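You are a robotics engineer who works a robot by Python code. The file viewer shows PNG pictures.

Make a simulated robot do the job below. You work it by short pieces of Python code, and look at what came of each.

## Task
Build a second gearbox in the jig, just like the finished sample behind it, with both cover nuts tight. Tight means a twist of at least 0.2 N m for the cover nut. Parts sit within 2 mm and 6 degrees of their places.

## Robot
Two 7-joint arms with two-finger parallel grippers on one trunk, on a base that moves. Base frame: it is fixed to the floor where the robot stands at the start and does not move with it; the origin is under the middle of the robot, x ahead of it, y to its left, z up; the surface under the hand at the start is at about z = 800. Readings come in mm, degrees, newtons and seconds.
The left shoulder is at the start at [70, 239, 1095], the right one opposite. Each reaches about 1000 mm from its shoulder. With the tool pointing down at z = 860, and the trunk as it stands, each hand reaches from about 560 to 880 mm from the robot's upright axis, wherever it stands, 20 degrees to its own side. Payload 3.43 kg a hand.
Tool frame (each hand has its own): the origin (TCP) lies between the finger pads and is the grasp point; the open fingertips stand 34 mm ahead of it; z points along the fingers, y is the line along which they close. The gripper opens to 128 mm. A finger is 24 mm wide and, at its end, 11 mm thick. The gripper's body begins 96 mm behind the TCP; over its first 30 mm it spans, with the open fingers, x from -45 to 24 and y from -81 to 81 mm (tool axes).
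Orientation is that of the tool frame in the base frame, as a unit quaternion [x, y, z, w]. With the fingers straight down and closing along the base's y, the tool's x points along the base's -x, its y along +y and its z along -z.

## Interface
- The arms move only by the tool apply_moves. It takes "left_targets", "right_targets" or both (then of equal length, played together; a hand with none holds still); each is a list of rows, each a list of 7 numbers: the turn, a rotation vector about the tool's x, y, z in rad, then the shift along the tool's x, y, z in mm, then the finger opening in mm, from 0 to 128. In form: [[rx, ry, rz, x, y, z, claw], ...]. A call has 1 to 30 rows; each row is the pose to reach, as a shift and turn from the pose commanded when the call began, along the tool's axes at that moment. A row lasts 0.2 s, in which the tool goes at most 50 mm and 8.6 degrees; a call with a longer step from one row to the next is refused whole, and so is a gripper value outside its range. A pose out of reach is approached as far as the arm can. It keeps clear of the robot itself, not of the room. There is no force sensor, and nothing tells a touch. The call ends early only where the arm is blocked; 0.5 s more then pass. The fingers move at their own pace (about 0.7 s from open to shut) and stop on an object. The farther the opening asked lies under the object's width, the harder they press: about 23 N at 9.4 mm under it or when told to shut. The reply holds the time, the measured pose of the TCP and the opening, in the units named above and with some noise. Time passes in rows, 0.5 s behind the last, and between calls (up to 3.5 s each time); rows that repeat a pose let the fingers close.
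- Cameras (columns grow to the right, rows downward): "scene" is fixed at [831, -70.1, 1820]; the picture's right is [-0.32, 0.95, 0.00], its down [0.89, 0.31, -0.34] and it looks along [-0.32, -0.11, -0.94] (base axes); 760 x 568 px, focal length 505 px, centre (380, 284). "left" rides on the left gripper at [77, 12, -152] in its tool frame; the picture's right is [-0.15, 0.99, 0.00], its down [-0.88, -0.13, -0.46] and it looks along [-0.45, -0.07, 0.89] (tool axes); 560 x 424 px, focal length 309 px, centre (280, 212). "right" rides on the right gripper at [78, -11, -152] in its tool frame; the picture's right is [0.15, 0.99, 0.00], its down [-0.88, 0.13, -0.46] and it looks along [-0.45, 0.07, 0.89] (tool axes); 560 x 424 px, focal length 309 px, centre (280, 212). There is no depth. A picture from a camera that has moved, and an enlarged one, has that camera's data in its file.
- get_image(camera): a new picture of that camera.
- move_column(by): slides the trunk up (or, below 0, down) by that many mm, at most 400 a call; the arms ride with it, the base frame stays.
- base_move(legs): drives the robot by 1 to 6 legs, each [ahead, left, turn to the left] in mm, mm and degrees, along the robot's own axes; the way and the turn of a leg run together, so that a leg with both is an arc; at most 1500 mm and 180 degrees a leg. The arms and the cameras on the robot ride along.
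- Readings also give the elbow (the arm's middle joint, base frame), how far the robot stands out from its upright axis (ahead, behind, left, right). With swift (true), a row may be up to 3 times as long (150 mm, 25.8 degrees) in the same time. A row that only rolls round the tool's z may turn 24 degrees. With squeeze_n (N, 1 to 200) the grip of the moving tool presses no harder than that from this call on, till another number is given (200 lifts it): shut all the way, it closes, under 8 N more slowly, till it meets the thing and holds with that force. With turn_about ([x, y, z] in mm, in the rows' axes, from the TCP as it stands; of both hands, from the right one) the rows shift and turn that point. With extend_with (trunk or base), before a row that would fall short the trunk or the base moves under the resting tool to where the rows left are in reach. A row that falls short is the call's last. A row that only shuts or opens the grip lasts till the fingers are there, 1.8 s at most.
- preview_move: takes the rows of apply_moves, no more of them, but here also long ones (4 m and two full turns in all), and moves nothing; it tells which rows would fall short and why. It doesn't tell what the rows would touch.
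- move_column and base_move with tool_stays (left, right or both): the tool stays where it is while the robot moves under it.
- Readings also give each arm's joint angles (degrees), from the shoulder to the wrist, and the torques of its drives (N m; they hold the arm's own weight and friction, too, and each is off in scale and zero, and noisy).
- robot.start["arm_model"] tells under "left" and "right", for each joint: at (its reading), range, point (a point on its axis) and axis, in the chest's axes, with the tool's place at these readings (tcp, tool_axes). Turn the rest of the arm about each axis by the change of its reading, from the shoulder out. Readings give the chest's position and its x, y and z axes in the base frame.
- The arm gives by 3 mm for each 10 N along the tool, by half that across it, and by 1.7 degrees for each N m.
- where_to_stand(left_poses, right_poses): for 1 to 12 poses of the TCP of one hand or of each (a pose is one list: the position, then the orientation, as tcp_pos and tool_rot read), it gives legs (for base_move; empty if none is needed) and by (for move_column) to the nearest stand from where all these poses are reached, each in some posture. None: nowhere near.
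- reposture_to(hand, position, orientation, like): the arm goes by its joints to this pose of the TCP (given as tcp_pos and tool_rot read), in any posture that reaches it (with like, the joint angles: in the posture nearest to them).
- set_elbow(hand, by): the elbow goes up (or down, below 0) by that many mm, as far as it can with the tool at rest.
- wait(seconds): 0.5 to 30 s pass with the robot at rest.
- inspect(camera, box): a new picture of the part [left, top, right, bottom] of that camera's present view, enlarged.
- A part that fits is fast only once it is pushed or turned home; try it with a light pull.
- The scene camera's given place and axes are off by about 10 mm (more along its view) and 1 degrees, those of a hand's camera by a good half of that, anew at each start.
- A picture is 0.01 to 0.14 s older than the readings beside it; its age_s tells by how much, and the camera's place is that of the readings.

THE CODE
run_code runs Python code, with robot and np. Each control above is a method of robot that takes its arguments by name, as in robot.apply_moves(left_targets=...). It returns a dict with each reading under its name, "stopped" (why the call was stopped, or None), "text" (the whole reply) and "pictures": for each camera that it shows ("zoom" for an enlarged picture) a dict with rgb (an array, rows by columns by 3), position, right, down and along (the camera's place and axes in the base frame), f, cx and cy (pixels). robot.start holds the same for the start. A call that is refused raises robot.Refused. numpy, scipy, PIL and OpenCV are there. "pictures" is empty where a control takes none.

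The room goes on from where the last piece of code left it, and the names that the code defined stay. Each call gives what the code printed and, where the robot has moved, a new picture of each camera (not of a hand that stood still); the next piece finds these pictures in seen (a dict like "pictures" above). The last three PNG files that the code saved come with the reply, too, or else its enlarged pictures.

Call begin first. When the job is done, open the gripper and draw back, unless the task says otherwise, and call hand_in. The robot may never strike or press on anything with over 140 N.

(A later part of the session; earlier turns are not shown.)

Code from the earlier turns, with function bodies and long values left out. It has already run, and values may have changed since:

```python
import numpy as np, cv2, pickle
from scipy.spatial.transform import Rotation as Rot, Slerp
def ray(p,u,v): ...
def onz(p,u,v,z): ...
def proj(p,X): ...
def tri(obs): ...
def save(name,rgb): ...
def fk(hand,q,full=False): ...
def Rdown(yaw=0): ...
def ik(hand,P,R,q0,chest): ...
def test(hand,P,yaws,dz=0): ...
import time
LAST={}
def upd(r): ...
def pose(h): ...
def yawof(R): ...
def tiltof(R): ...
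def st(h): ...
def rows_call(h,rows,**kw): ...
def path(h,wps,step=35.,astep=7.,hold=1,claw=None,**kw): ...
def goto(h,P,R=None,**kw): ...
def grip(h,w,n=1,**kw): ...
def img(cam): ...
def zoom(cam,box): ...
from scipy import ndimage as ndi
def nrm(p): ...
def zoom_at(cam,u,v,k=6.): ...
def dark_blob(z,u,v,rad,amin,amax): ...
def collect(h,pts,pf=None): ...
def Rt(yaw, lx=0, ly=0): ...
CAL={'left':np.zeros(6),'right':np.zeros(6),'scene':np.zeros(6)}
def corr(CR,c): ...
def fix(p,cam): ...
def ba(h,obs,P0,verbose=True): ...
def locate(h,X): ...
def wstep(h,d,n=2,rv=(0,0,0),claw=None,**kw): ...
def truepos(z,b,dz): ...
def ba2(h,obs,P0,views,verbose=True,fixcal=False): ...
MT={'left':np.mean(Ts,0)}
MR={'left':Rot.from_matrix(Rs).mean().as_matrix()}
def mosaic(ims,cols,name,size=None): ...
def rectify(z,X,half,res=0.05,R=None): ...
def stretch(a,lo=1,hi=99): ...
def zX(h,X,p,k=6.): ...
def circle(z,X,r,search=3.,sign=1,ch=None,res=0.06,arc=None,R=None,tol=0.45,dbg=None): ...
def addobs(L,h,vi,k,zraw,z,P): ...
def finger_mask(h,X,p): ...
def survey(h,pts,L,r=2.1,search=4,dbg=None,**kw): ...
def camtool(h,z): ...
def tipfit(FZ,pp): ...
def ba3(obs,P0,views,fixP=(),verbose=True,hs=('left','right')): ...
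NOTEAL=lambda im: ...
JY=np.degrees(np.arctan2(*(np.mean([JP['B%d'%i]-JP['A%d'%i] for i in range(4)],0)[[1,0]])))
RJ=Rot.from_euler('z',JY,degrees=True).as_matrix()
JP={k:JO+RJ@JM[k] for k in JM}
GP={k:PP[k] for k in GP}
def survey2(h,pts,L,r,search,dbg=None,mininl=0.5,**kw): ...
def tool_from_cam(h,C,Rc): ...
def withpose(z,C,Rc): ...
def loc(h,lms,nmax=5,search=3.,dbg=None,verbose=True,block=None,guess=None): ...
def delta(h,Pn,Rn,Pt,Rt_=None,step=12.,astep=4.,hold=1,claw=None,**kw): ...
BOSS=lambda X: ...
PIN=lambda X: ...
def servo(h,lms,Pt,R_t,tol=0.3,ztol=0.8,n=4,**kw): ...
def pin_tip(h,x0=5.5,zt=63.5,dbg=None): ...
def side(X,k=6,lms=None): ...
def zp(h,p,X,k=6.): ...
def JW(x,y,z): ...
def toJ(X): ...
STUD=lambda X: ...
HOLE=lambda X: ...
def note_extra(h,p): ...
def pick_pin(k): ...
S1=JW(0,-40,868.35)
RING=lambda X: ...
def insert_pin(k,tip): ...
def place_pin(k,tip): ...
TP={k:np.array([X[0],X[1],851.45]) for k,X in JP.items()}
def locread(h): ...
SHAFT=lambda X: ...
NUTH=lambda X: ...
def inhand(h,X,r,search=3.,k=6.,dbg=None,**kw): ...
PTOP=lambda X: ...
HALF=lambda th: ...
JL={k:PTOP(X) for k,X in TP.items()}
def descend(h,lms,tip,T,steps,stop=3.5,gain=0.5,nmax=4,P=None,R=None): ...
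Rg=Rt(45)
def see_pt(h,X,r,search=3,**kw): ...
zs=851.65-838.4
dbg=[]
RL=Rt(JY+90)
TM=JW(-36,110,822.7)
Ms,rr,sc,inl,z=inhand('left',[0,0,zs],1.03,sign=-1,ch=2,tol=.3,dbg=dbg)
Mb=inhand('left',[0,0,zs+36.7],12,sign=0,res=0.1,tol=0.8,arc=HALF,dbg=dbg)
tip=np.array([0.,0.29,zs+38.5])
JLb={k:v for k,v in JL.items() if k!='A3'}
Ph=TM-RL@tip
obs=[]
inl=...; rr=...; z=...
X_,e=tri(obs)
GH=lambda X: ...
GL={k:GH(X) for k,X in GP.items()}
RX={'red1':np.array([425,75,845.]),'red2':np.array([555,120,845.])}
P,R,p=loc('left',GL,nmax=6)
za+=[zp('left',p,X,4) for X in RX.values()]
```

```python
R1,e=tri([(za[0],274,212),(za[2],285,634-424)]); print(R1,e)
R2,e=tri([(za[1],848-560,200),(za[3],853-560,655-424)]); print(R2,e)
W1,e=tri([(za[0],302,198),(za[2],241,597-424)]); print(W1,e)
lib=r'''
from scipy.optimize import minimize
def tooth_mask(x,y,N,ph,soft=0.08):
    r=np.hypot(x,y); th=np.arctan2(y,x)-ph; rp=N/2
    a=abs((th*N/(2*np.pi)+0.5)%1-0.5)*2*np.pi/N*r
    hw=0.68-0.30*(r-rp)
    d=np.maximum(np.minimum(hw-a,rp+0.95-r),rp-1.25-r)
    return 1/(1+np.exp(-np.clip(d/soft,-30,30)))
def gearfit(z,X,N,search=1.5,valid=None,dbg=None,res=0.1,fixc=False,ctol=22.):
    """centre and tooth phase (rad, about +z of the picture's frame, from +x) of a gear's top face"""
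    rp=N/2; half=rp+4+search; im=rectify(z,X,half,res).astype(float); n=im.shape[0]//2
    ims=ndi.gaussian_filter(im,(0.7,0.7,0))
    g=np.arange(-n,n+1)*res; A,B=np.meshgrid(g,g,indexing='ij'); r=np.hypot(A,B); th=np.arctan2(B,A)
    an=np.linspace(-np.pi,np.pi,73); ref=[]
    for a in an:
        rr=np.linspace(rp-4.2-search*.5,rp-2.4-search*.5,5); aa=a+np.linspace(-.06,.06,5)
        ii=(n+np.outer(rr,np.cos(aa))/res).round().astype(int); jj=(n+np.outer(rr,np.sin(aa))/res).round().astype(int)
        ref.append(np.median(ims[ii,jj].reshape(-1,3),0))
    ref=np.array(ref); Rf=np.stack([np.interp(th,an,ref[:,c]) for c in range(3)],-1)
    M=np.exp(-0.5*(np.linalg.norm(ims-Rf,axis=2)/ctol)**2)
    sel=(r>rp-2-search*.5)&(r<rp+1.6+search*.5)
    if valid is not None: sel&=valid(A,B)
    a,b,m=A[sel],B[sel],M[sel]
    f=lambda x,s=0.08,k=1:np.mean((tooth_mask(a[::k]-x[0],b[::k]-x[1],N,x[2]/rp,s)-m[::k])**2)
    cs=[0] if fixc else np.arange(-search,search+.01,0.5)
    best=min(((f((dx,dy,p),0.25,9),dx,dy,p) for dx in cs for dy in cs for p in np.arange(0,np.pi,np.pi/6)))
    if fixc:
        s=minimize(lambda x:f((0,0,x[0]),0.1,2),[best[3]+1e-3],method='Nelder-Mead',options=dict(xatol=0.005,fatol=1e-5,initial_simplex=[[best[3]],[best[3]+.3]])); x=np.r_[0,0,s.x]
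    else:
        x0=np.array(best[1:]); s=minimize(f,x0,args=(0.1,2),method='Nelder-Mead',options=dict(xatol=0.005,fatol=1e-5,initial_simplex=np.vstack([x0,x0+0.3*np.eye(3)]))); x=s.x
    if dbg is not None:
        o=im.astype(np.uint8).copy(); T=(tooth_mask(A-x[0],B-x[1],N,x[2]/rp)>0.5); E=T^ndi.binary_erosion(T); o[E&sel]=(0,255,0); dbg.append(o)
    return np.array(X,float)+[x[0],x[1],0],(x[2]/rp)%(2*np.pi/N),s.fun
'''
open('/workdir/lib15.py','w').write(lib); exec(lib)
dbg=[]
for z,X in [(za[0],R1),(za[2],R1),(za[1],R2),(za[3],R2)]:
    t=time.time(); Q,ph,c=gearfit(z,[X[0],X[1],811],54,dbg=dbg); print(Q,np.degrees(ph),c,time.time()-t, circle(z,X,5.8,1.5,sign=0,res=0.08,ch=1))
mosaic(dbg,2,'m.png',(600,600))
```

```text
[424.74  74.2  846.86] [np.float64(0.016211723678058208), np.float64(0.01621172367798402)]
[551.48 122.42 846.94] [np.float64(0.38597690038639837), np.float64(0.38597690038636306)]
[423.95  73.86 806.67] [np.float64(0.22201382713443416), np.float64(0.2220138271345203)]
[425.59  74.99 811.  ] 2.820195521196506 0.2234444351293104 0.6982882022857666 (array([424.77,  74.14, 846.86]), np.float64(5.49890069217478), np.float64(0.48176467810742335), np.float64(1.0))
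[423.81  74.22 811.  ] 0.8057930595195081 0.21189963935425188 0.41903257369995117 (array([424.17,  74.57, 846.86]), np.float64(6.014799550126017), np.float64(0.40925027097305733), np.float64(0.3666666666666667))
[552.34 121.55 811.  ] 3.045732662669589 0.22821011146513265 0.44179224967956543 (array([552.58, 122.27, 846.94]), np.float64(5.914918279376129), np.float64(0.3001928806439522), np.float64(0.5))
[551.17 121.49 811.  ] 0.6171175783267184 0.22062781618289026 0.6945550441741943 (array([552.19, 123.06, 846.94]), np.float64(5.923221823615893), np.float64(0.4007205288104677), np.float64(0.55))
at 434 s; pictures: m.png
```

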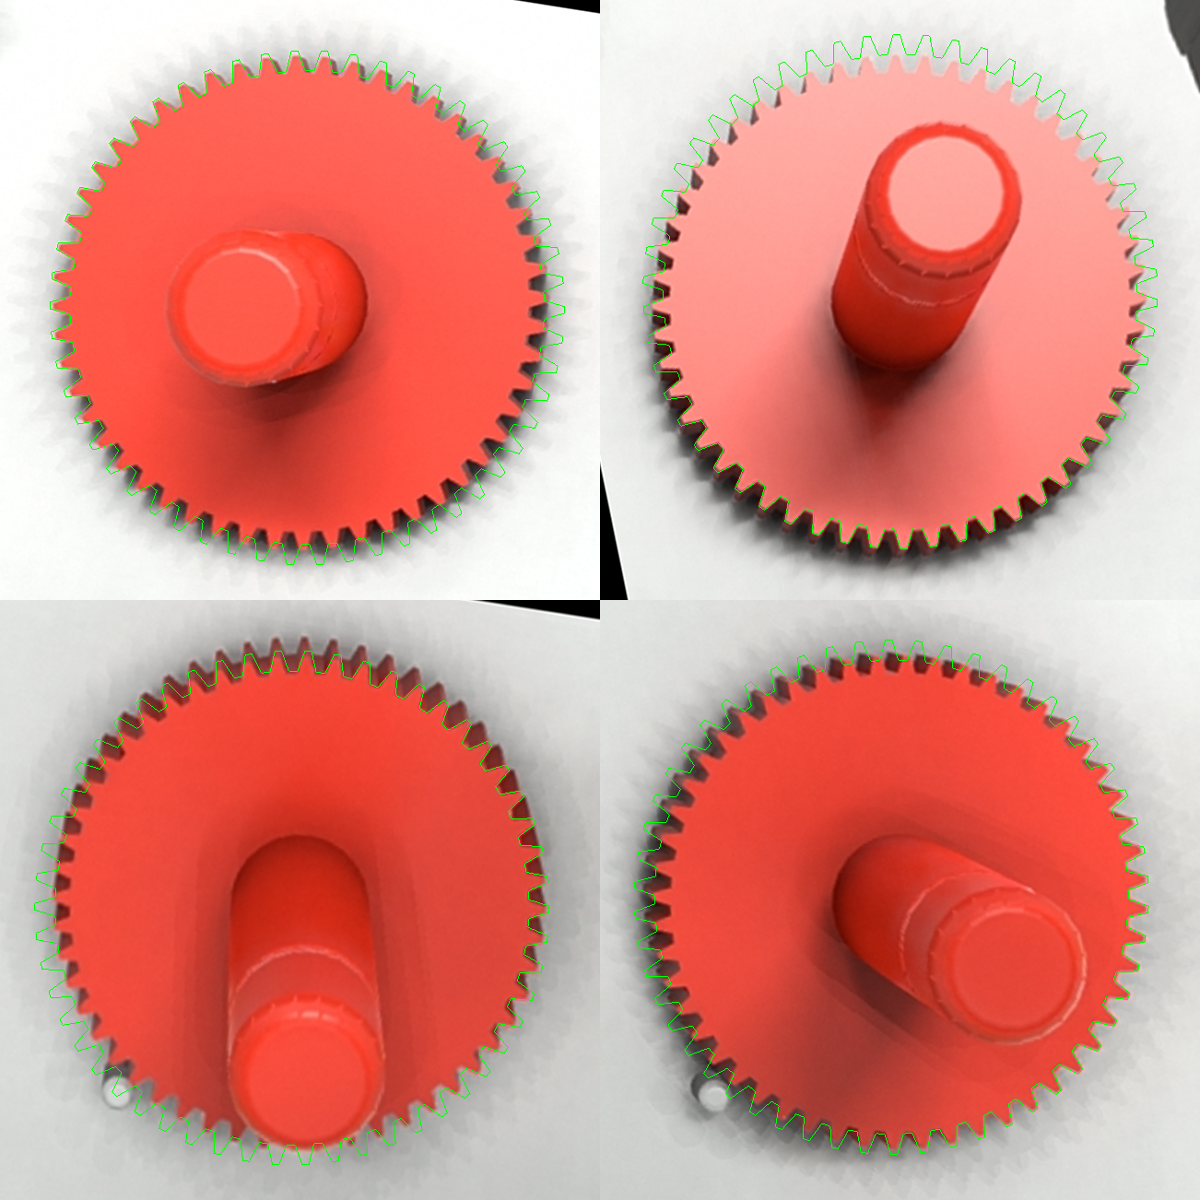

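```python
dbg=[]
for N in (50,51,52,53): print(N,gearfit(za[0],[R1[0],R1[1],811],N))
for z,X in [(za[0],R1),(za[2],R1),(za[1],R2),(za[3],R2)]:
    Q,ph,c=gearfit(z,[X[0],X[1],811],52,dbg=dbg); print(Q,np.degrees(ph),c)
for k,Ns in [('blue1',(42,43,44)),('yel1',(38,39,40)),('wh1',(34,35,36))]:
    z=zp('left',p,GP[k],5)
    for N in Ns: 
        Q,ph,c=gearfit(z,GP[k],N,search=0.5,dbg=dbg); print(k,N,Q-GP[k],np.degrees(ph),c)
mosaic(dbg,4,'m.png',(300,300))
```

```text
50 (array([424.19,  74.86, 811.  ]), np.float64(0.046012632253529445), np.float64(0.115051604803932))
51 (array([424.35,  74.35, 811.  ]), np.float64(0.08323998388099198), np.float64(0.0747813772383565))
52 (array([424.99,  74.15, 811.  ]), np.float64(0.015504900725199182), np.float64(0.05390086826851677))
53 (array([425.59,  74.02, 811.  ]), np.float64(0.07016335065474218), np.float64(0.14285386936982328))
[424.99  74.15 811.  ] 0.8883653733232425 0.05390086826851677
[424.89  74.17 811.  ] 0.9422771935972617 0.05147472922715638
[551.84 122.37 811.  ] 5.403139344578232 0.0625167099157079
[551.77 122.41 811.  ] 5.412847699530323 0.04411844363955045
blue1 42 [ 0.48 -0.95  0.  ] 8.102301290770285 0.16917773769146816
blue1 43 [-0.32 -0.59  0.  ] 7.827478819906334 0.11236362782059352
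blue1 44 [ 0.   -0.05  0.  ] 4.897428888269231 0.048064879046383326
yel1 38 [0.92 0.33 0.  ] 7.260700062446458 0.17304484237702614
yel1 39 [ 0.53 -0.3   0.  ] 8.822231896143935 0.11331796497541831
yel1 40 [-0.01 -0.01  0.  ] 7.887680894259315 0.0564572307934588
wh1 34 [-1.08  0.04  0.  ] 8.283348744025952 0.19499724046956662
wh1 35 [-0.61 -0.13  0.  ] 2.4708483604225617 0.1217226704481676
wh1 36 [0.01 0.02 0.  ] 7.762717670319026 0.03612809761990565
at 434 s; pictures: m.png
```

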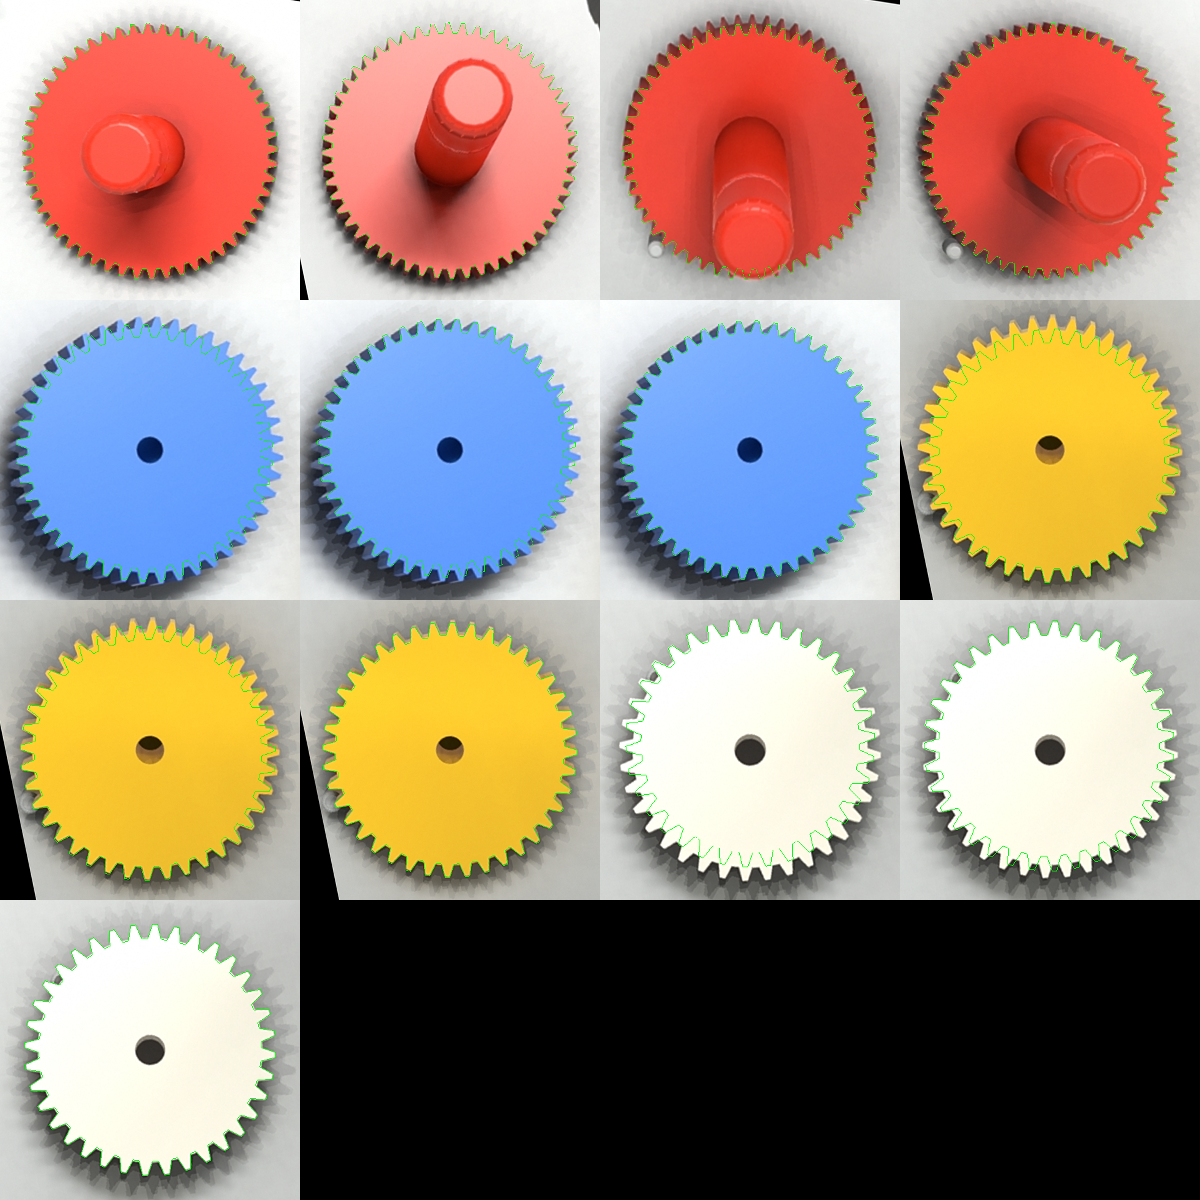

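```python
RED={'red1':np.array([424.9,74.16,811.2]),'red2':np.array([551.8,122.4,811.2])}
def blocked_by(objs):
    def f(X,p):
        C=p['position']
        for c,r in objs:   # discs (centre, radius) that hide things below them
            if c[2]>X[2]+0.5:
                q=C+(X-C)*(c[2]-C[2])/(X[2]-C[2])
                if np.linalg.norm((q-c)[:2])<r+3: return True
        return False
    return f
def pick_red(k):
    h='left'; X=RED[k]; Pg=np.array([X[0],X[1],862.]); Pn=pose(h)[0]
    path(h,[([Pn[0],Pn[1],max(930,Pn[2])],None),([X[0],X[1],930],RL),(Pg+[0,0,32],RL)],claw=28,step=30)
    P,R,p=loc(h,GL,nmax=4)
    delta(h,P,R,Pg,RL,step=8)
    P,R,p=servo(h,GL,Pg,RL,tol=0.6,n=3,nmax=4,verbose=False)
    grip(h,0,2); P,R,p=loc(h,GL,nmax=4); print('width',LAST['left_gripper_width']); zw=P[2]-X[2]
    delta(h,P,R,P+[0,0,25],step=6)
    return zw
def red_inhand(zw,dbg):
    h='left'; p=camtool(h,img(h)); z=camtool(h,zoom_at(h,*proj(p,[0,0,zw]),3.5))
    Q,ph,c=gearfit(z,[0,0,zw],52,dbg=dbg,valid=lambda A,B:A>10)
    S_,rr,sc,inl=circle(z,[0,0,zw-35.7],5.5,1.5,sign=0,res=0.08,ch=1,dbg=dbg)
    print('wheel',Q,c,'shaft top',S_,rr,inl); return Q,S_
zw=pick_red('red2'); dbg=[]; Q,S_=red_inhand(zw,dbg); mosaic(dbg,2,'m.png',(500,500))
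```

```text
loc left P [550.76 121.31 894.94] yaw 83.50 lean [-0.3  -0.02] d [ 0.29 -0.3  -0.15] maxres 0.02 blue1,yel1,blue2,wh1
  servo err [-0.41  0.23  0.2 ] [-0.26 -0.03 -0.23]
  loc left P [552.01 122.01 861.86] yaw 83.92 lean [-0.1  0.3] d [ 0.08 -0.19 -1.03] maxres 0.03 blue1,yel1,blue2,wh1
width 14.1
wheel [-0.14  0.06 50.66] 0.02517976746498275 shaft top [-1.25  0.25 14.96] 5.564571666023946 0.3666666666666667
at 442 s; pictures: scene, left, m.png
```

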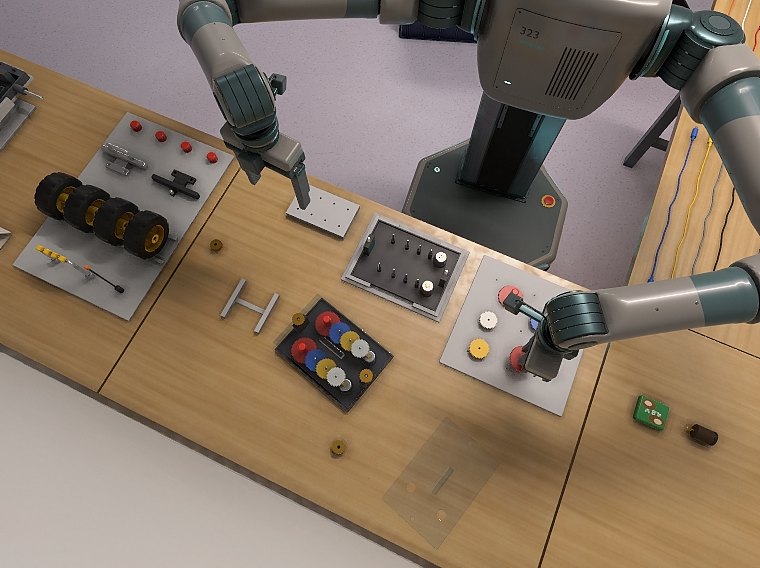

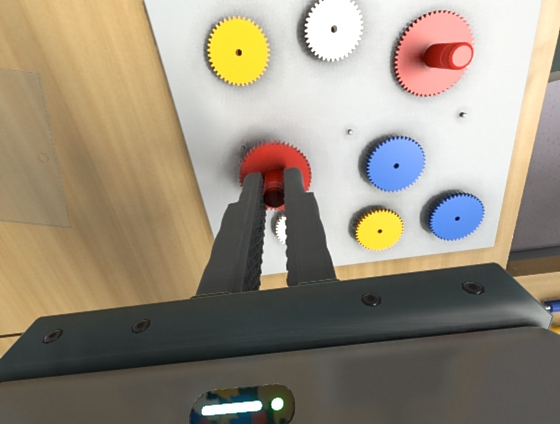

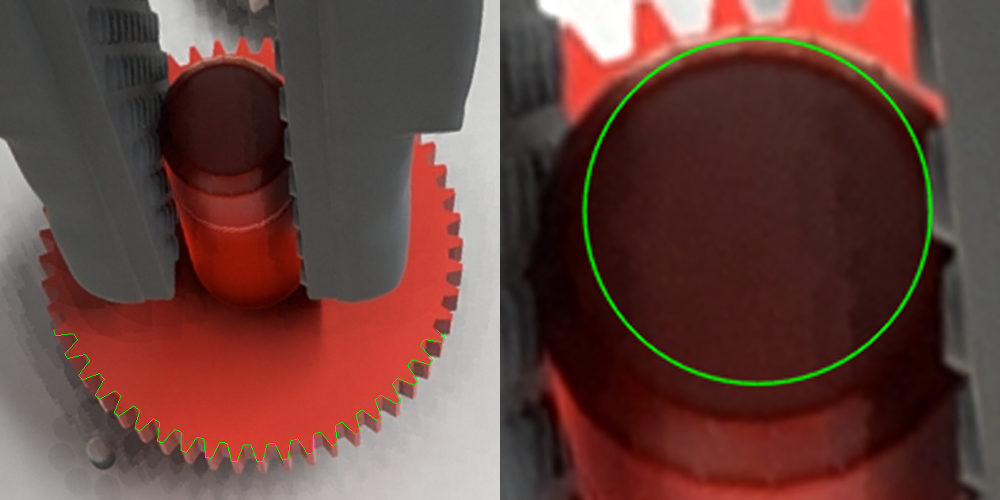

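```python
def held_block(h,c_tool,r):
    def f(X,p):
        P,R=tool_from_cam(h,*nrm(p)); return blocked_by([(P+R@c_tool,r)])(X,p)
    return f
def hover(h,lms,T,tip,Rq,blk,gap=2.5,ztr=945,tol=0.45):
    Ph=T-Rq@tip; Pn=pose(h)[0]
    path(h,[([Pn[0],Pn[1],ztr],None),([Ph[0],Ph[1],ztr],Rq),(Ph+[0,0,gap+12],Rq)],step=28)
    P,R,p=loc(h,lms,nmax=5,block=blk)
    delta(h,P,R,Ph+[0,0,gap],Rq,step=4)
    for i in range(6):
        P,R,p=loc(h,lms,nmax=4,block=blk,verbose=False); e=P+R@tip-T; ea=np.degrees(Rot.from_matrix(Rq@R.T).as_rotvec())
        if np.linalg.norm(e[:2])<tol and abs(e[2]-gap)<1.5 and np.linalg.norm(ea)<0.5: break
        if i==5: break
        Rn=Rq if np.linalg.norm(ea)>0.3 else R
        delta(h,P,R,P+R@tip-Rn@tip+[-e[0]*.8,-e[1]*.8,(gap-e[2])*.8],Rn)
    print('hover',e,ea); return P,R,p,e
def descend(h,lms,tip,T,steps,stop=3.5,gain=0.5,nmax=4,P=None,R=None,blk=None):
    if P is None: P,R,p=loc(h,lms,nmax=nmax,verbose=False,block=blk)
    z0=P[2]; c=0; e=P+R@tip-T
    for dz in steps:
        delta(h,P,R,P+[-e[0]*gain,-e[1]*gain,dz],step=2); c+=dz
        P,R,p=loc(h,lms,nmax=nmax,verbose=False,block=blk); e=P+R@tip-T
        print('cmd %.1f lag %.2f'%(c,P[2]-z0-c),'tip',e,'z %.2f'%(T[2]+e[2]),'lean',tiltof(R),LAST[h+'_joint torques'][:4])
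        if P[2]-z0-c>stop: break
    return P,R,p,P[2]-z0-c
tip=np.array([Q[0],Q[1]+0.1,zw+6]); T=TP['B0']*[1,1,0]+[0,0,852.5]
JL.pop('B0'); blk=held_block('left',np.array([0,0,zw]),29)
P,R,p,e=hover('left',JL,T,tip,RL,blk)
assert np.linalg.norm(e[:2])<0.8
P,R,p,lag=descend('left',JL,tip,T,[-4,-3,-4],stop=2.5,P=P,R=R,blk=blk)
dbg=[]; Q,S_=red_inhand(zw,dbg); mosaic(dbg,2,'m.png',(500,500))
```

```text
loc left P [ 454.46 -209.34  926.13] yaw 83.46 lean [ 0.17 -0.16] d [-1.34 -0.25  1.34] maxres 0.04 A0,A3,A1,A2
hover [ 0.01 -0.22  2.14] [-0.03  0.06 -0.16]
cmd -4.0 lag 1.13 tip [ 0.62 -0.71 -0.73] z 851.77 lean [ 0.11 -0.03] [27.27, 1.51, 9.37, -4.07]
cmd -7.0 lag 0.58 tip [ 0.09  0.05 -4.28] z 848.22 lean [0.03 0.06] [27.5, 1.36, 10.11, -5.1]
cmd -11.0 lag 1.06 tip [ 0.18  0.11 -7.79] z 844.71 lean [ 0.03 -0.06] [26.86, 1.45, 9.73, -4.54]
wheel [-0.17  0.11 50.66] 0.030573596068650292 shaft top [-0.91  0.35 14.96] 5.500536601442512 0.35833333333333334
at 452 s; pictures: scene, left, m.png
```

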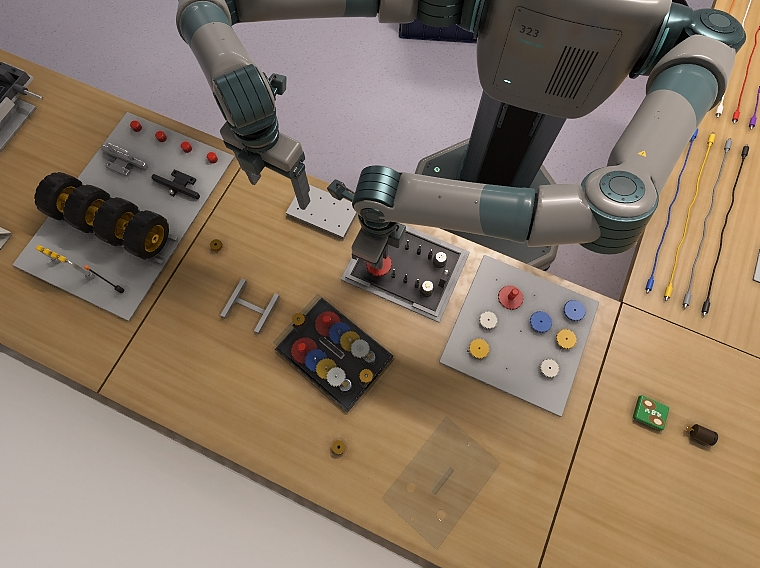

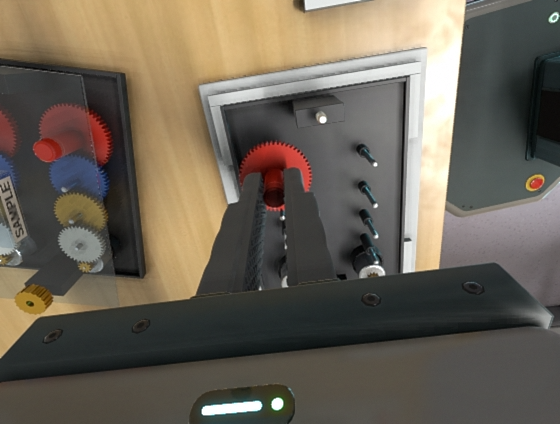

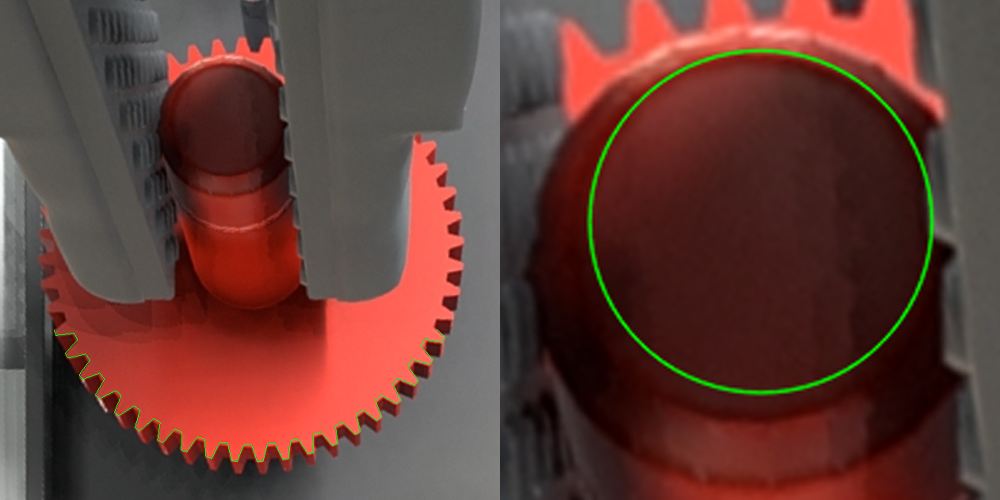

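```python
P,R,p,lag=descend('left',JL,tip,T,[-8,-8,-5,-2,-2,-2],stop=3.2,P=P,R=R,blk=blk)
```

```text
cmd -8.0 lag -0.33 tip [ -0.63  -0.24 -16.12] z 836.38 lean [ 0.02 -0.02] [27.8, 1.53, 10.2, -3.89]
cmd -16.0 lag -0.26 tip [ -0.37   0.1  -24.05] z 828.45 lean [-0.07 -0.01] [27.49, 1.24, 9.11, -4.34]
cmd -21.0 lag -0.73 tip [  0.34  -0.17 -29.52] z 822.98 lean [-0.02  0.08] [27.51, 1.38, 9.19, -4.56]
cmd -23.0 lag -1.52 tip [ -0.29   0.46 -32.32] z 820.18 lean [0.08 0.04] [27.93, 1.51, 10.56, -4.51]
cmd -25.0 lag 0.57 tip [ -0.39   0.06 -32.22] z 820.28 lean [0.05 0.08] [25.8, 1.47, 9.12, -4.48]
cmd -27.0 lag 2.57 tip [ -0.37   0.06 -32.22] z 820.28 lean [0.16 0.13] [24.46, 0.42, 7.97, -3.86]
at 457 s; pictures: scene, left, 2000_zoom.png, 2003_zoom.png, 2004_zoom.png
```

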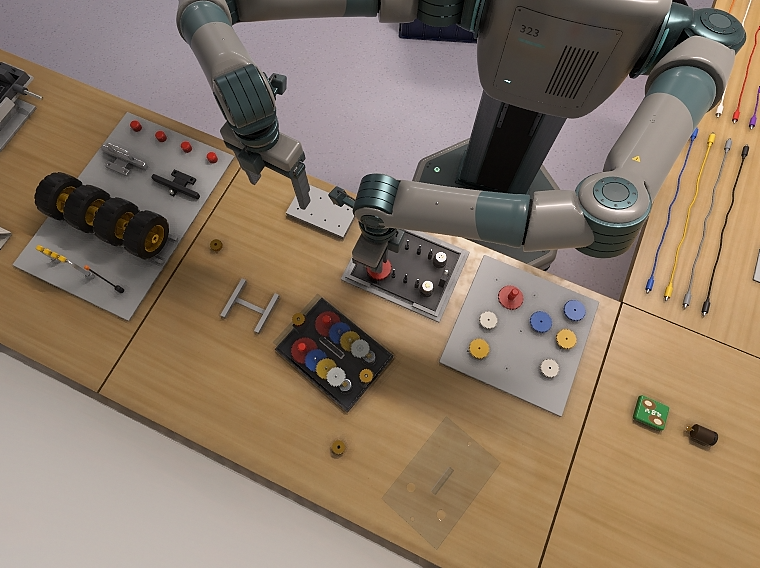

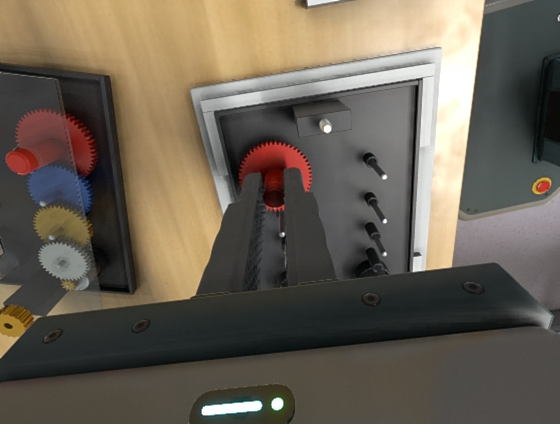

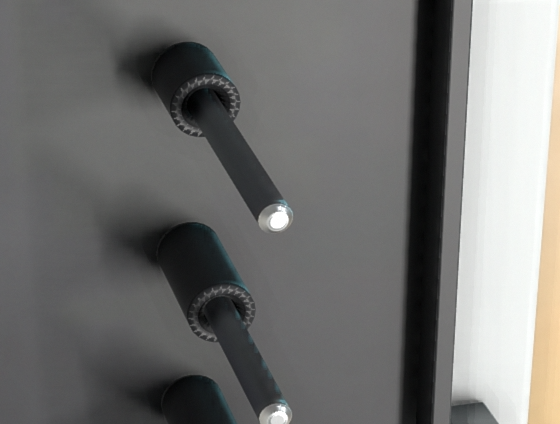

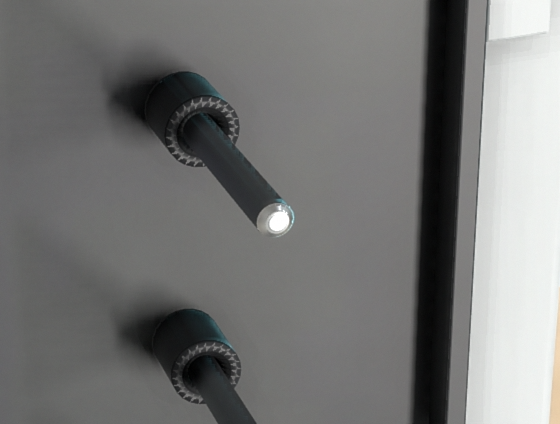

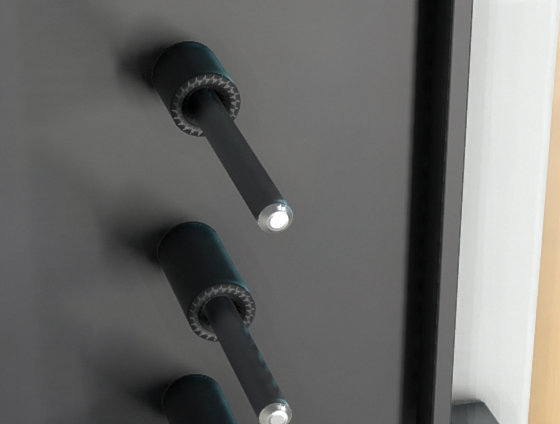

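```python
delta('left',P,R,P+[0,0,3],step=2); grip('left',26,2); delta('left',P,R,P+[0,0,35],step=10)
goto('right',[420,-470,1000],Rt(-10))
zw=pick_red('red1'); dbg=[]; Q,S_=red_inhand(zw,dbg)
assert abs(Q[0])<1.5 and abs(Q[1])<0.8
tip=np.array([Q[0],Q[1]+0.1,zw+5]); T=TP['A0']*[1,1,0]+[0,0,852.5]
JL.pop('A0'); blk=held_block('left',np.array([0,0,zw]),29)
P,R,p,e=hover('left',JL,T,tip,RL,blk)
assert np.linalg.norm(e[:2])<0.8
P,R,p,lag=descend('left',JL,tip,T,[-4,-3,-4],stop=2.5,P=P,R=R,blk=blk)
Q,S_=red_inhand(zw,dbg); mosaic(dbg,4,'m.png',(300,300))
```

```text
loc left P [423.73  73.78 893.73] yaw 83.89 lean [ 0.03 -0.1 ] d [-0.2  -0.52 -0.65] maxres 0.06 blue1,yel1,wh1
  servo err [-0.15  0.3   0.25] [ 0.13  0.05 -0.23]
  loc left P [424.72  73.69 862.05] yaw 83.95 lean [ 0.01 -0.07] d [-0.62 -0.08  0.92] maxres 0.02 wh1,yel1
width 14.1
wheel [-0.53 -0.   50.85] 0.028548760735243622 shaft top [-1.    0.06 15.15] 5.736274496374348 0.4583333333333333
  weak fix ['B1'] [0.]
  loc left P [ 381.49 -201.35  921.33] yaw 83.49 lean [-0.09 -0.14] d [-1.63  0.41 -0.38] maxres 0.00 B1
  weak fix ['B1'] [0.]
  weak fix ['B1'] [0.]
hover [0.11 0.4  3.27] [ 0.03  0.14 -0.06]
  weak fix ['B1'] [0.]
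cmd -4.0 lag -0.64 tip [-0.02  0.13 -1.37] z 851.13 lean [0.2  0.18] [25.9, 2.4, 10.1, -5.0]
  weak fix ['B1'] [0.]
cmd -7.0 lag 0.11 tip [-1.    0.29 -3.62] z 848.88 lean [0.12 0.04] [25.38, 2.67, 10.23, -5.29]
  weak fix ['B1'] [0.]
cmd -11.0 lag -0.74 tip [-0.36  0.22 -8.47] z 844.03 lean [-0.01  0.04] [25.33, 1.7, 9.9, -4.82]
wheel [-0.5   0.06 50.85] 0.024262904352508628 shaft top [-1.12  0.12 15.15] 5.575932986862994 0.44166666666666665
at 477 s; pictures: scene, right, left, m.png
```

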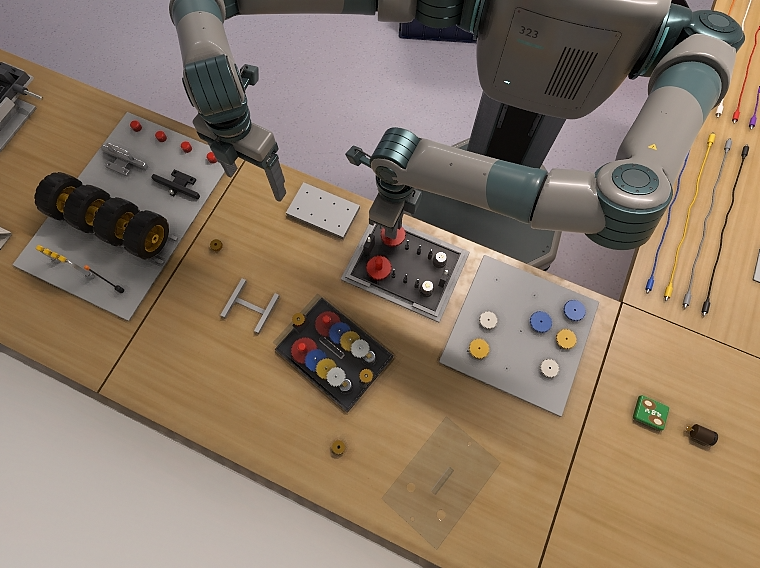

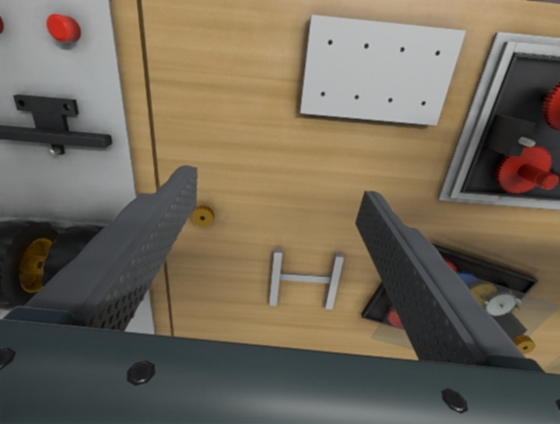

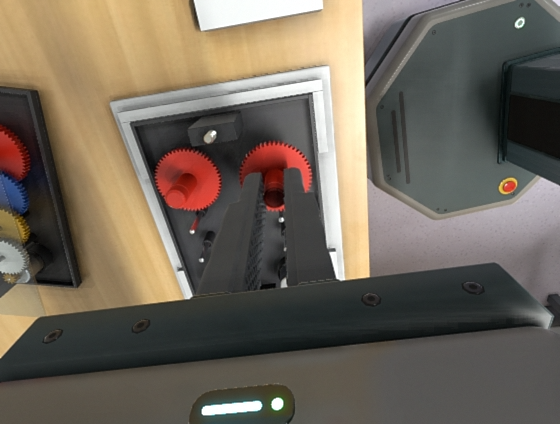

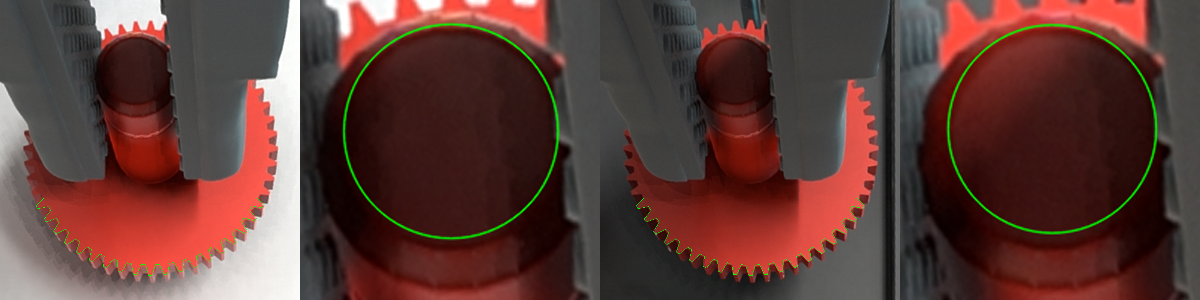

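```python
lib=r'''
def finger_mask(h,X,p):
    C,Rc=nrm(p); Rtool=Rc@Rot.from_rotvec(np.radians(-CAL[h][3:])).as_matrix()@MR[h].T
    ct=MT[h]+MR[h]@CAL[h][:3]; xt=ct+Rtool.T@(np.array(X)-C); w=LAST[h+'_gripper_width']/2
    q=ct+(xt-ct)*np.linspace(0.05,1,150)[:,None]
    th=np.where(q[:,2]>8,13.5,np.where(q[:,2]>-30,18.5,22))
    if ((abs(q[:,0])<14.5)&(abs(q[:,1])>w-2.5)&(abs(q[:,1])<w+th)&(q[:,2]>-96)&(q[:,2]<36)).any(): return False
    u,v=proj(p,X); vmax=(315-0.108*u) if h=='left' else (312+0.07*u)
    return 10<u<550 and 10<v<vmax-8
'''
open('/workdir/lib16.py','w').write(lib); exec(lib)
P,R,p,lag=descend('left',JL,tip,T,[-8,-8,-5,-2,-2,-2],stop=3.2,blk=blk)
```

```text
weak fix ['B1'] [0.]
  weak fix ['B1'] [0.]
cmd -8.0 lag 0.81 tip [  0.46  -0.88 -15.66] z 836.84 lean [0.09 0.1 ] [25.19, 2.07, 9.59, -4.9]
  weak fix ['B1'] [0.]
cmd -16.0 lag 0.10 tip [  0.92   0.09 -24.37] z 828.13 lean [0.22 0.08] [25.49, 1.84, 10.13, -4.39]
  weak fix ['B1'] [0.]
cmd -21.0 lag 1.17 tip [  0.14  -0.32 -28.3 ] z 824.20 lean [0.21 0.15] [24.94, 1.69, 10.42, -4.86]
  weak fix ['B1'] [0.]
cmd -23.0 lag 0.91 tip [ -0.31   0.14 -30.56] z 821.94 lean [0.09 0.08] [25.49, 2.63, 10.02, -4.91]
  weak fix ['B1'] [0.]
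cmd -25.0 lag 1.87 tip [  0.43   0.04 -31.6 ] z 820.90 lean [0.11 0.16] [25.18, 1.05, 9.42, -4.3]
  weak fix ['B1'] [0.]
cmd -27.0 lag 3.66 tip [  0.55   0.04 -31.81] z 820.69 lean [0.25 0.1 ] [22.76, 1.62, 7.66, -3.46]
at 483 s; pictures: scene, left, 2064_zoom.png, 2067_zoom.png, 2070_zoom.png
```

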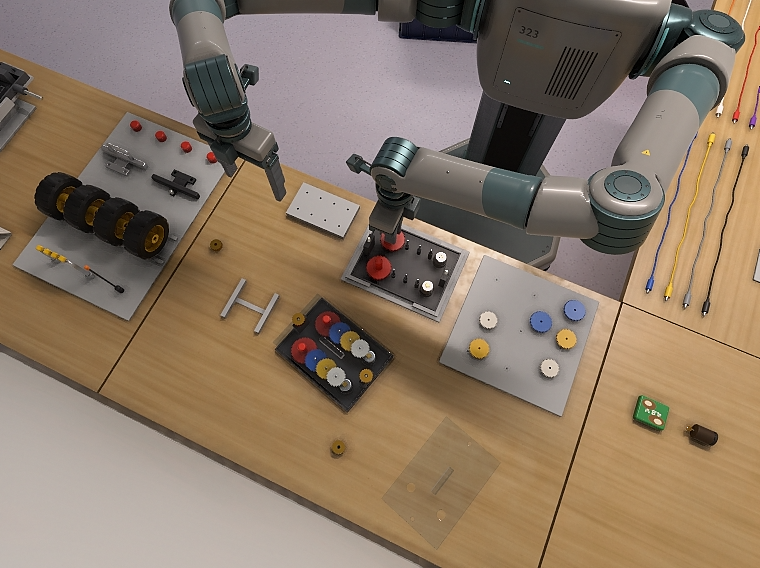

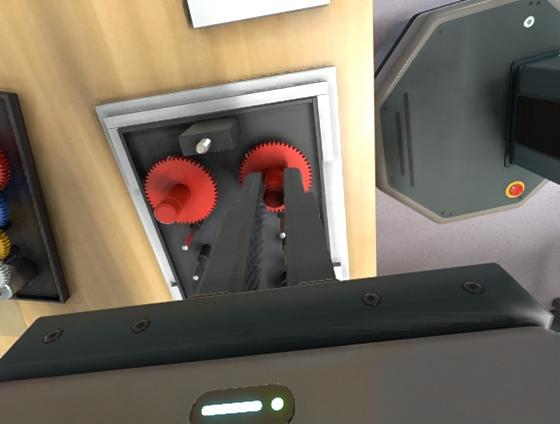

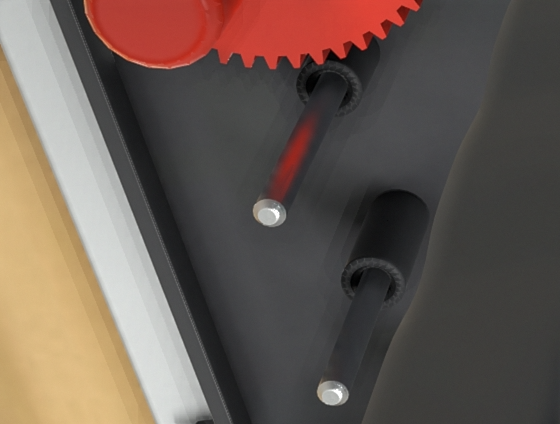

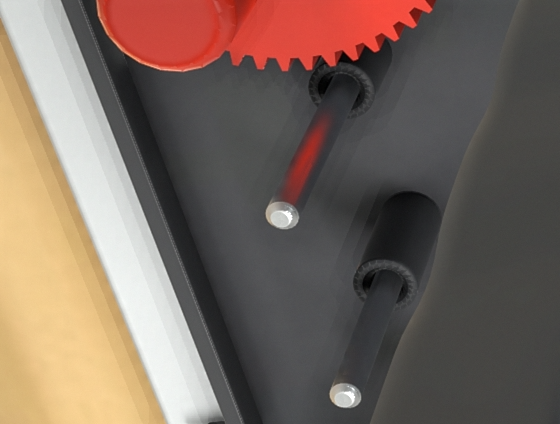

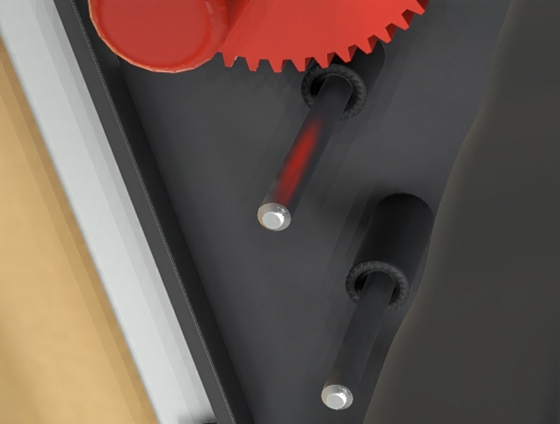

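```python
delta('left',P,R,P+[0,0,3],step=2); grip('left',26,2); delta('left',P,R,P+[0,0,40],step=10)
goto('left',[420,-170,925],RL,claw=110,hold=2)
P,R,pa=loc('left',JL,nmax=6)
CN={'hA':JW(-66,-46,818),'hB':JW(66,-46,818),'pA':JW(-82,-62,805),'pB':JW(82,-62,805),'S1':S1,'rB':JW(36,0,862)}
ZA={k:zp('left',pa,X) for k,X in CN.items()}
goto('left',[420,-210,925],Rt(-30),hold=2)
P,R,pb=loc('left',JL,nmax=6)
ZB={k:zp('left',pb,X) for k,X in CN.items()}
mosaic([rectify(Z[k],X,15,0.1,RJ) for Z in (ZA,ZB) for k,X in CN.items()],6,'m.png',(240,240))
```

```text
loc left P [ 418.92 -170.1   925.06] yaw 83.79 lean [-0.06  0.24] d [-1.09  0.06  0.46] maxres 0.08 A1,MB,B1,MA,A2,B2
  loc left P [ 417.84 -209.33  927.02] yaw -30.07 lean [0.18 0.11] d [-0.59 -1.42  0.07] maxres 0.07 A1,MB,B1,MA,A2,A3
at 490 s; pictures: scene, left, m.png
```

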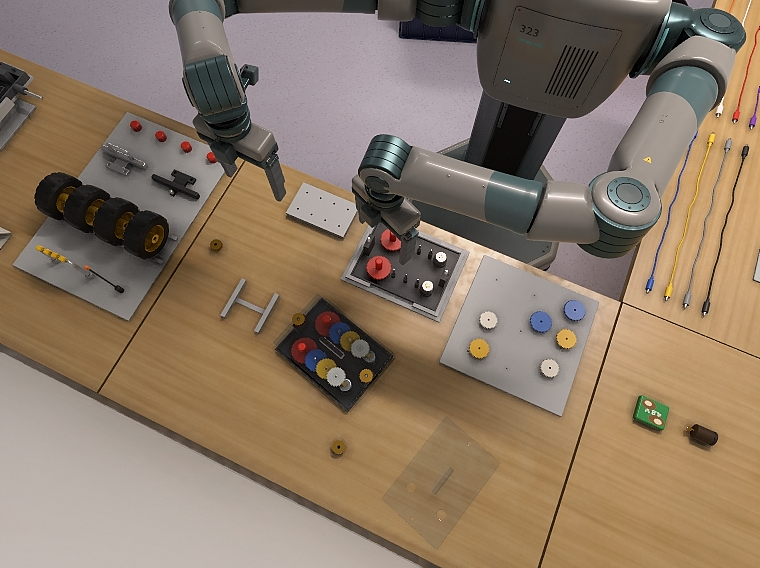

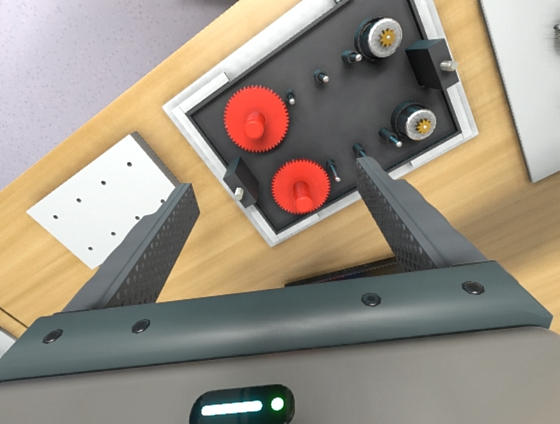

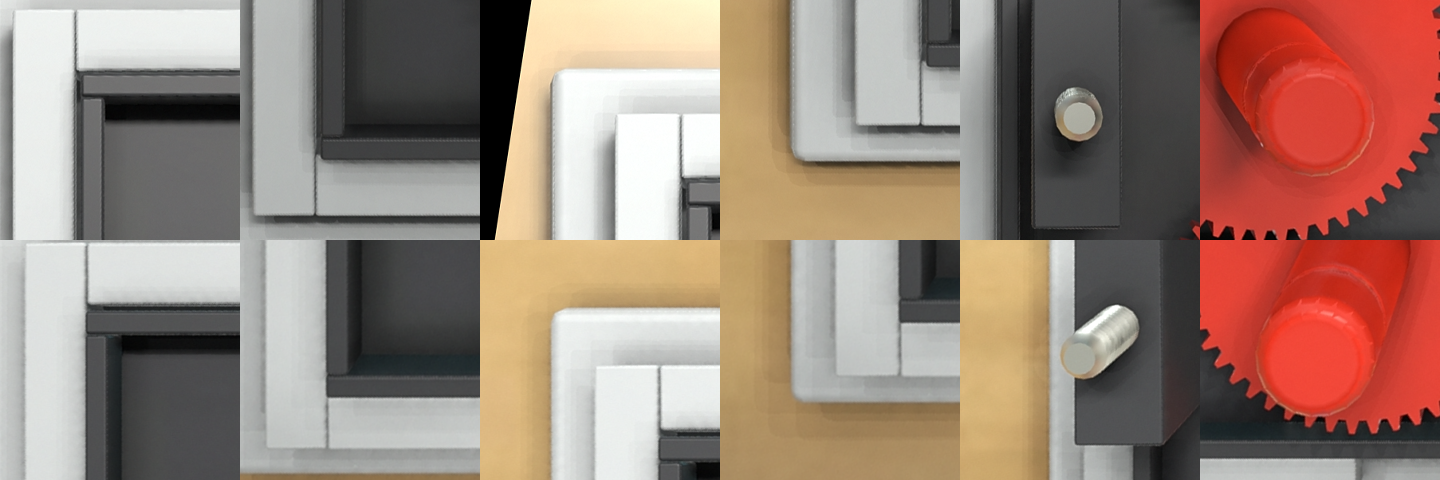

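```python
lib=r'''
_circle=circle if circle.__name__=='circle' else _circle
def corner_fit(z,X,corner,search=3.,R=None,dbg=None,ch=2,L=(2.5,12),sign=1):
    """corner=(sx,sy): the bright plate lies toward sx,sy from the corner, in the axes R"""
    R=RJ if R is None else R; res=0.08; im=rectify(z,X,L[1]+search+1,res,R); n=im.shape[0]//2
    g=im[...,ch].astype(float); sx,sy=corner; out=[]; q=[]
    for ax,(sa,sb) in enumerate([(sx,sy),(sy,sx)]):
        G=g if ax==0 else g.T
        j=np.sort(n+sb*(np.array(L)/res).astype(int)); prof=G[:,j[0]:j[1]]
        d=sign*sa*ndi.gaussian_filter1d(prof.mean(1),1.5,order=1); m=int(search/res); w=d[n-m:n+m+1]; i=int(np.clip(w.argmax(),1,len(w)-2))
        out.append((i-m+0.5*(w[i-1]-w[i+1])/(w[i-1]-2*w[i]+w[i+1]-1e-9))*res); q.append(w[i])
    return np.array(X)+out[0]*R[:,0]+out[1]*R[:,1],0.,min(q),float(min(q)>4)
def circle2(z,X,r,search=3.,dbg=None,**kw):
    if 'corner' in kw: return corner_fit(z,X,search=search,dbg=dbg,**kw)
    return _circle(z,X,r,search,dbg=dbg,**kw)
circle=circle2
'''
open('/workdir/lib17.py','w').write(lib); exec(lib)
for k,X,c in [('pA',JW(-88.4,-68,805),(1,1)),('pB',JW(87.1,-68.1,805),(-1,1))]:
    o=[]
    for Z in (ZA,ZB):
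        Q,_,sc,inl=corner_fit(Z[k],X,c); print(k,toJ(Q),sc); o.append((Z[k],*proj(Z[k],Q)))
    X_,e=tri(o); print(toJ(X_),e); JL[k]=(corner_fit(ZA[k],X,c)[0],0.,dict(corner=c))
JL['S1']=STUD(S1)
dbg=[]
for k in ('A0','B0'):
    X=JP[k]*[1,1,0]+[0,0,826.5]; z=zp('left',pb,X,4); Q,ph,c=gearfit(z,X,52,dbg=dbg); print(k,Q-X,np.degrees(ph),c)
mosaic(dbg,2,'m.png',(500,500))
```

```text
pA [-88.41 -67.97 805.  ] 13.518328486667581
pA [-88.53 -68.1  805.  ] 17.710907934693942
[-88.44 -68.   805.16] [np.float64(0.08521452310714353), np.float64(0.0852145231071996)]
pB [ 87.17 -68.16 805.  ] 12.813053870762475
pB [ 87.3  -68.11 805.  ] 13.326842474761486
[ 87.22 -68.13 805.02] [np.float64(0.06535716881019796), np.float64(0.06535716881026302)]
A0 [-0.29 -0.68  0.  ] 0.7402401898815335 0.037934883858882336
B0 [-0.1  -0.71  0.  ] 5.279110456792688 0.06090802788369104
at 490 s; pictures: m.png
```

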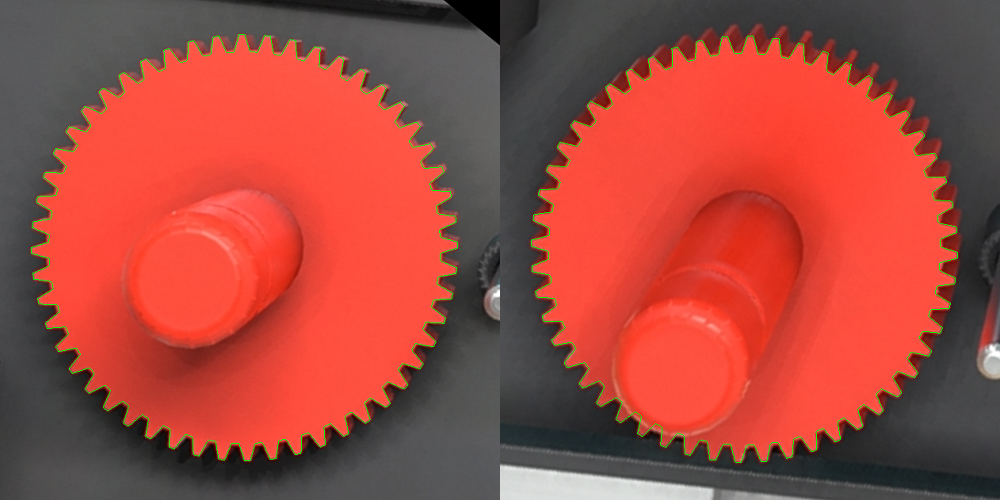

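```python
path('left',[([450,-50,945],Rt(0)),([500,130,930],Rt(0))],claw=128)
P,R,pa=loc('left',GL,nmax=6)
za=withpose(zoom('left',[110,0,430,242]),*nrm(pa))
goto('left',[490,130,930],Rt(130),hold=2); P,R,pb=loc('left',GL,nmax=6)
zb=withpose(zoom('left',[110,0,430,242]),*nrm(pb))
C0_=np.array([485,125,811.])
mosaic([rectify(z,C0_,120,0.35) for z in (za,zb)],2,'m.png')
```

```text
loc left P [500.11 130.48 926.43] yaw -0.10 lean [-0.34 -0.47] d [-0.2  -0.33  0.34] maxres 0.03 blue1,yel1,wh2,blue2,wh1,yel2
  loc left P [489.49 129.72 932.75] yaw 130.37 lean [0.18 0.52] d [ 0.43  0.51 -0.12] maxres 0.02 blue1,wh1,wh2,blue2,yel2
at 498 s; pictures: scene, left, m.png
```

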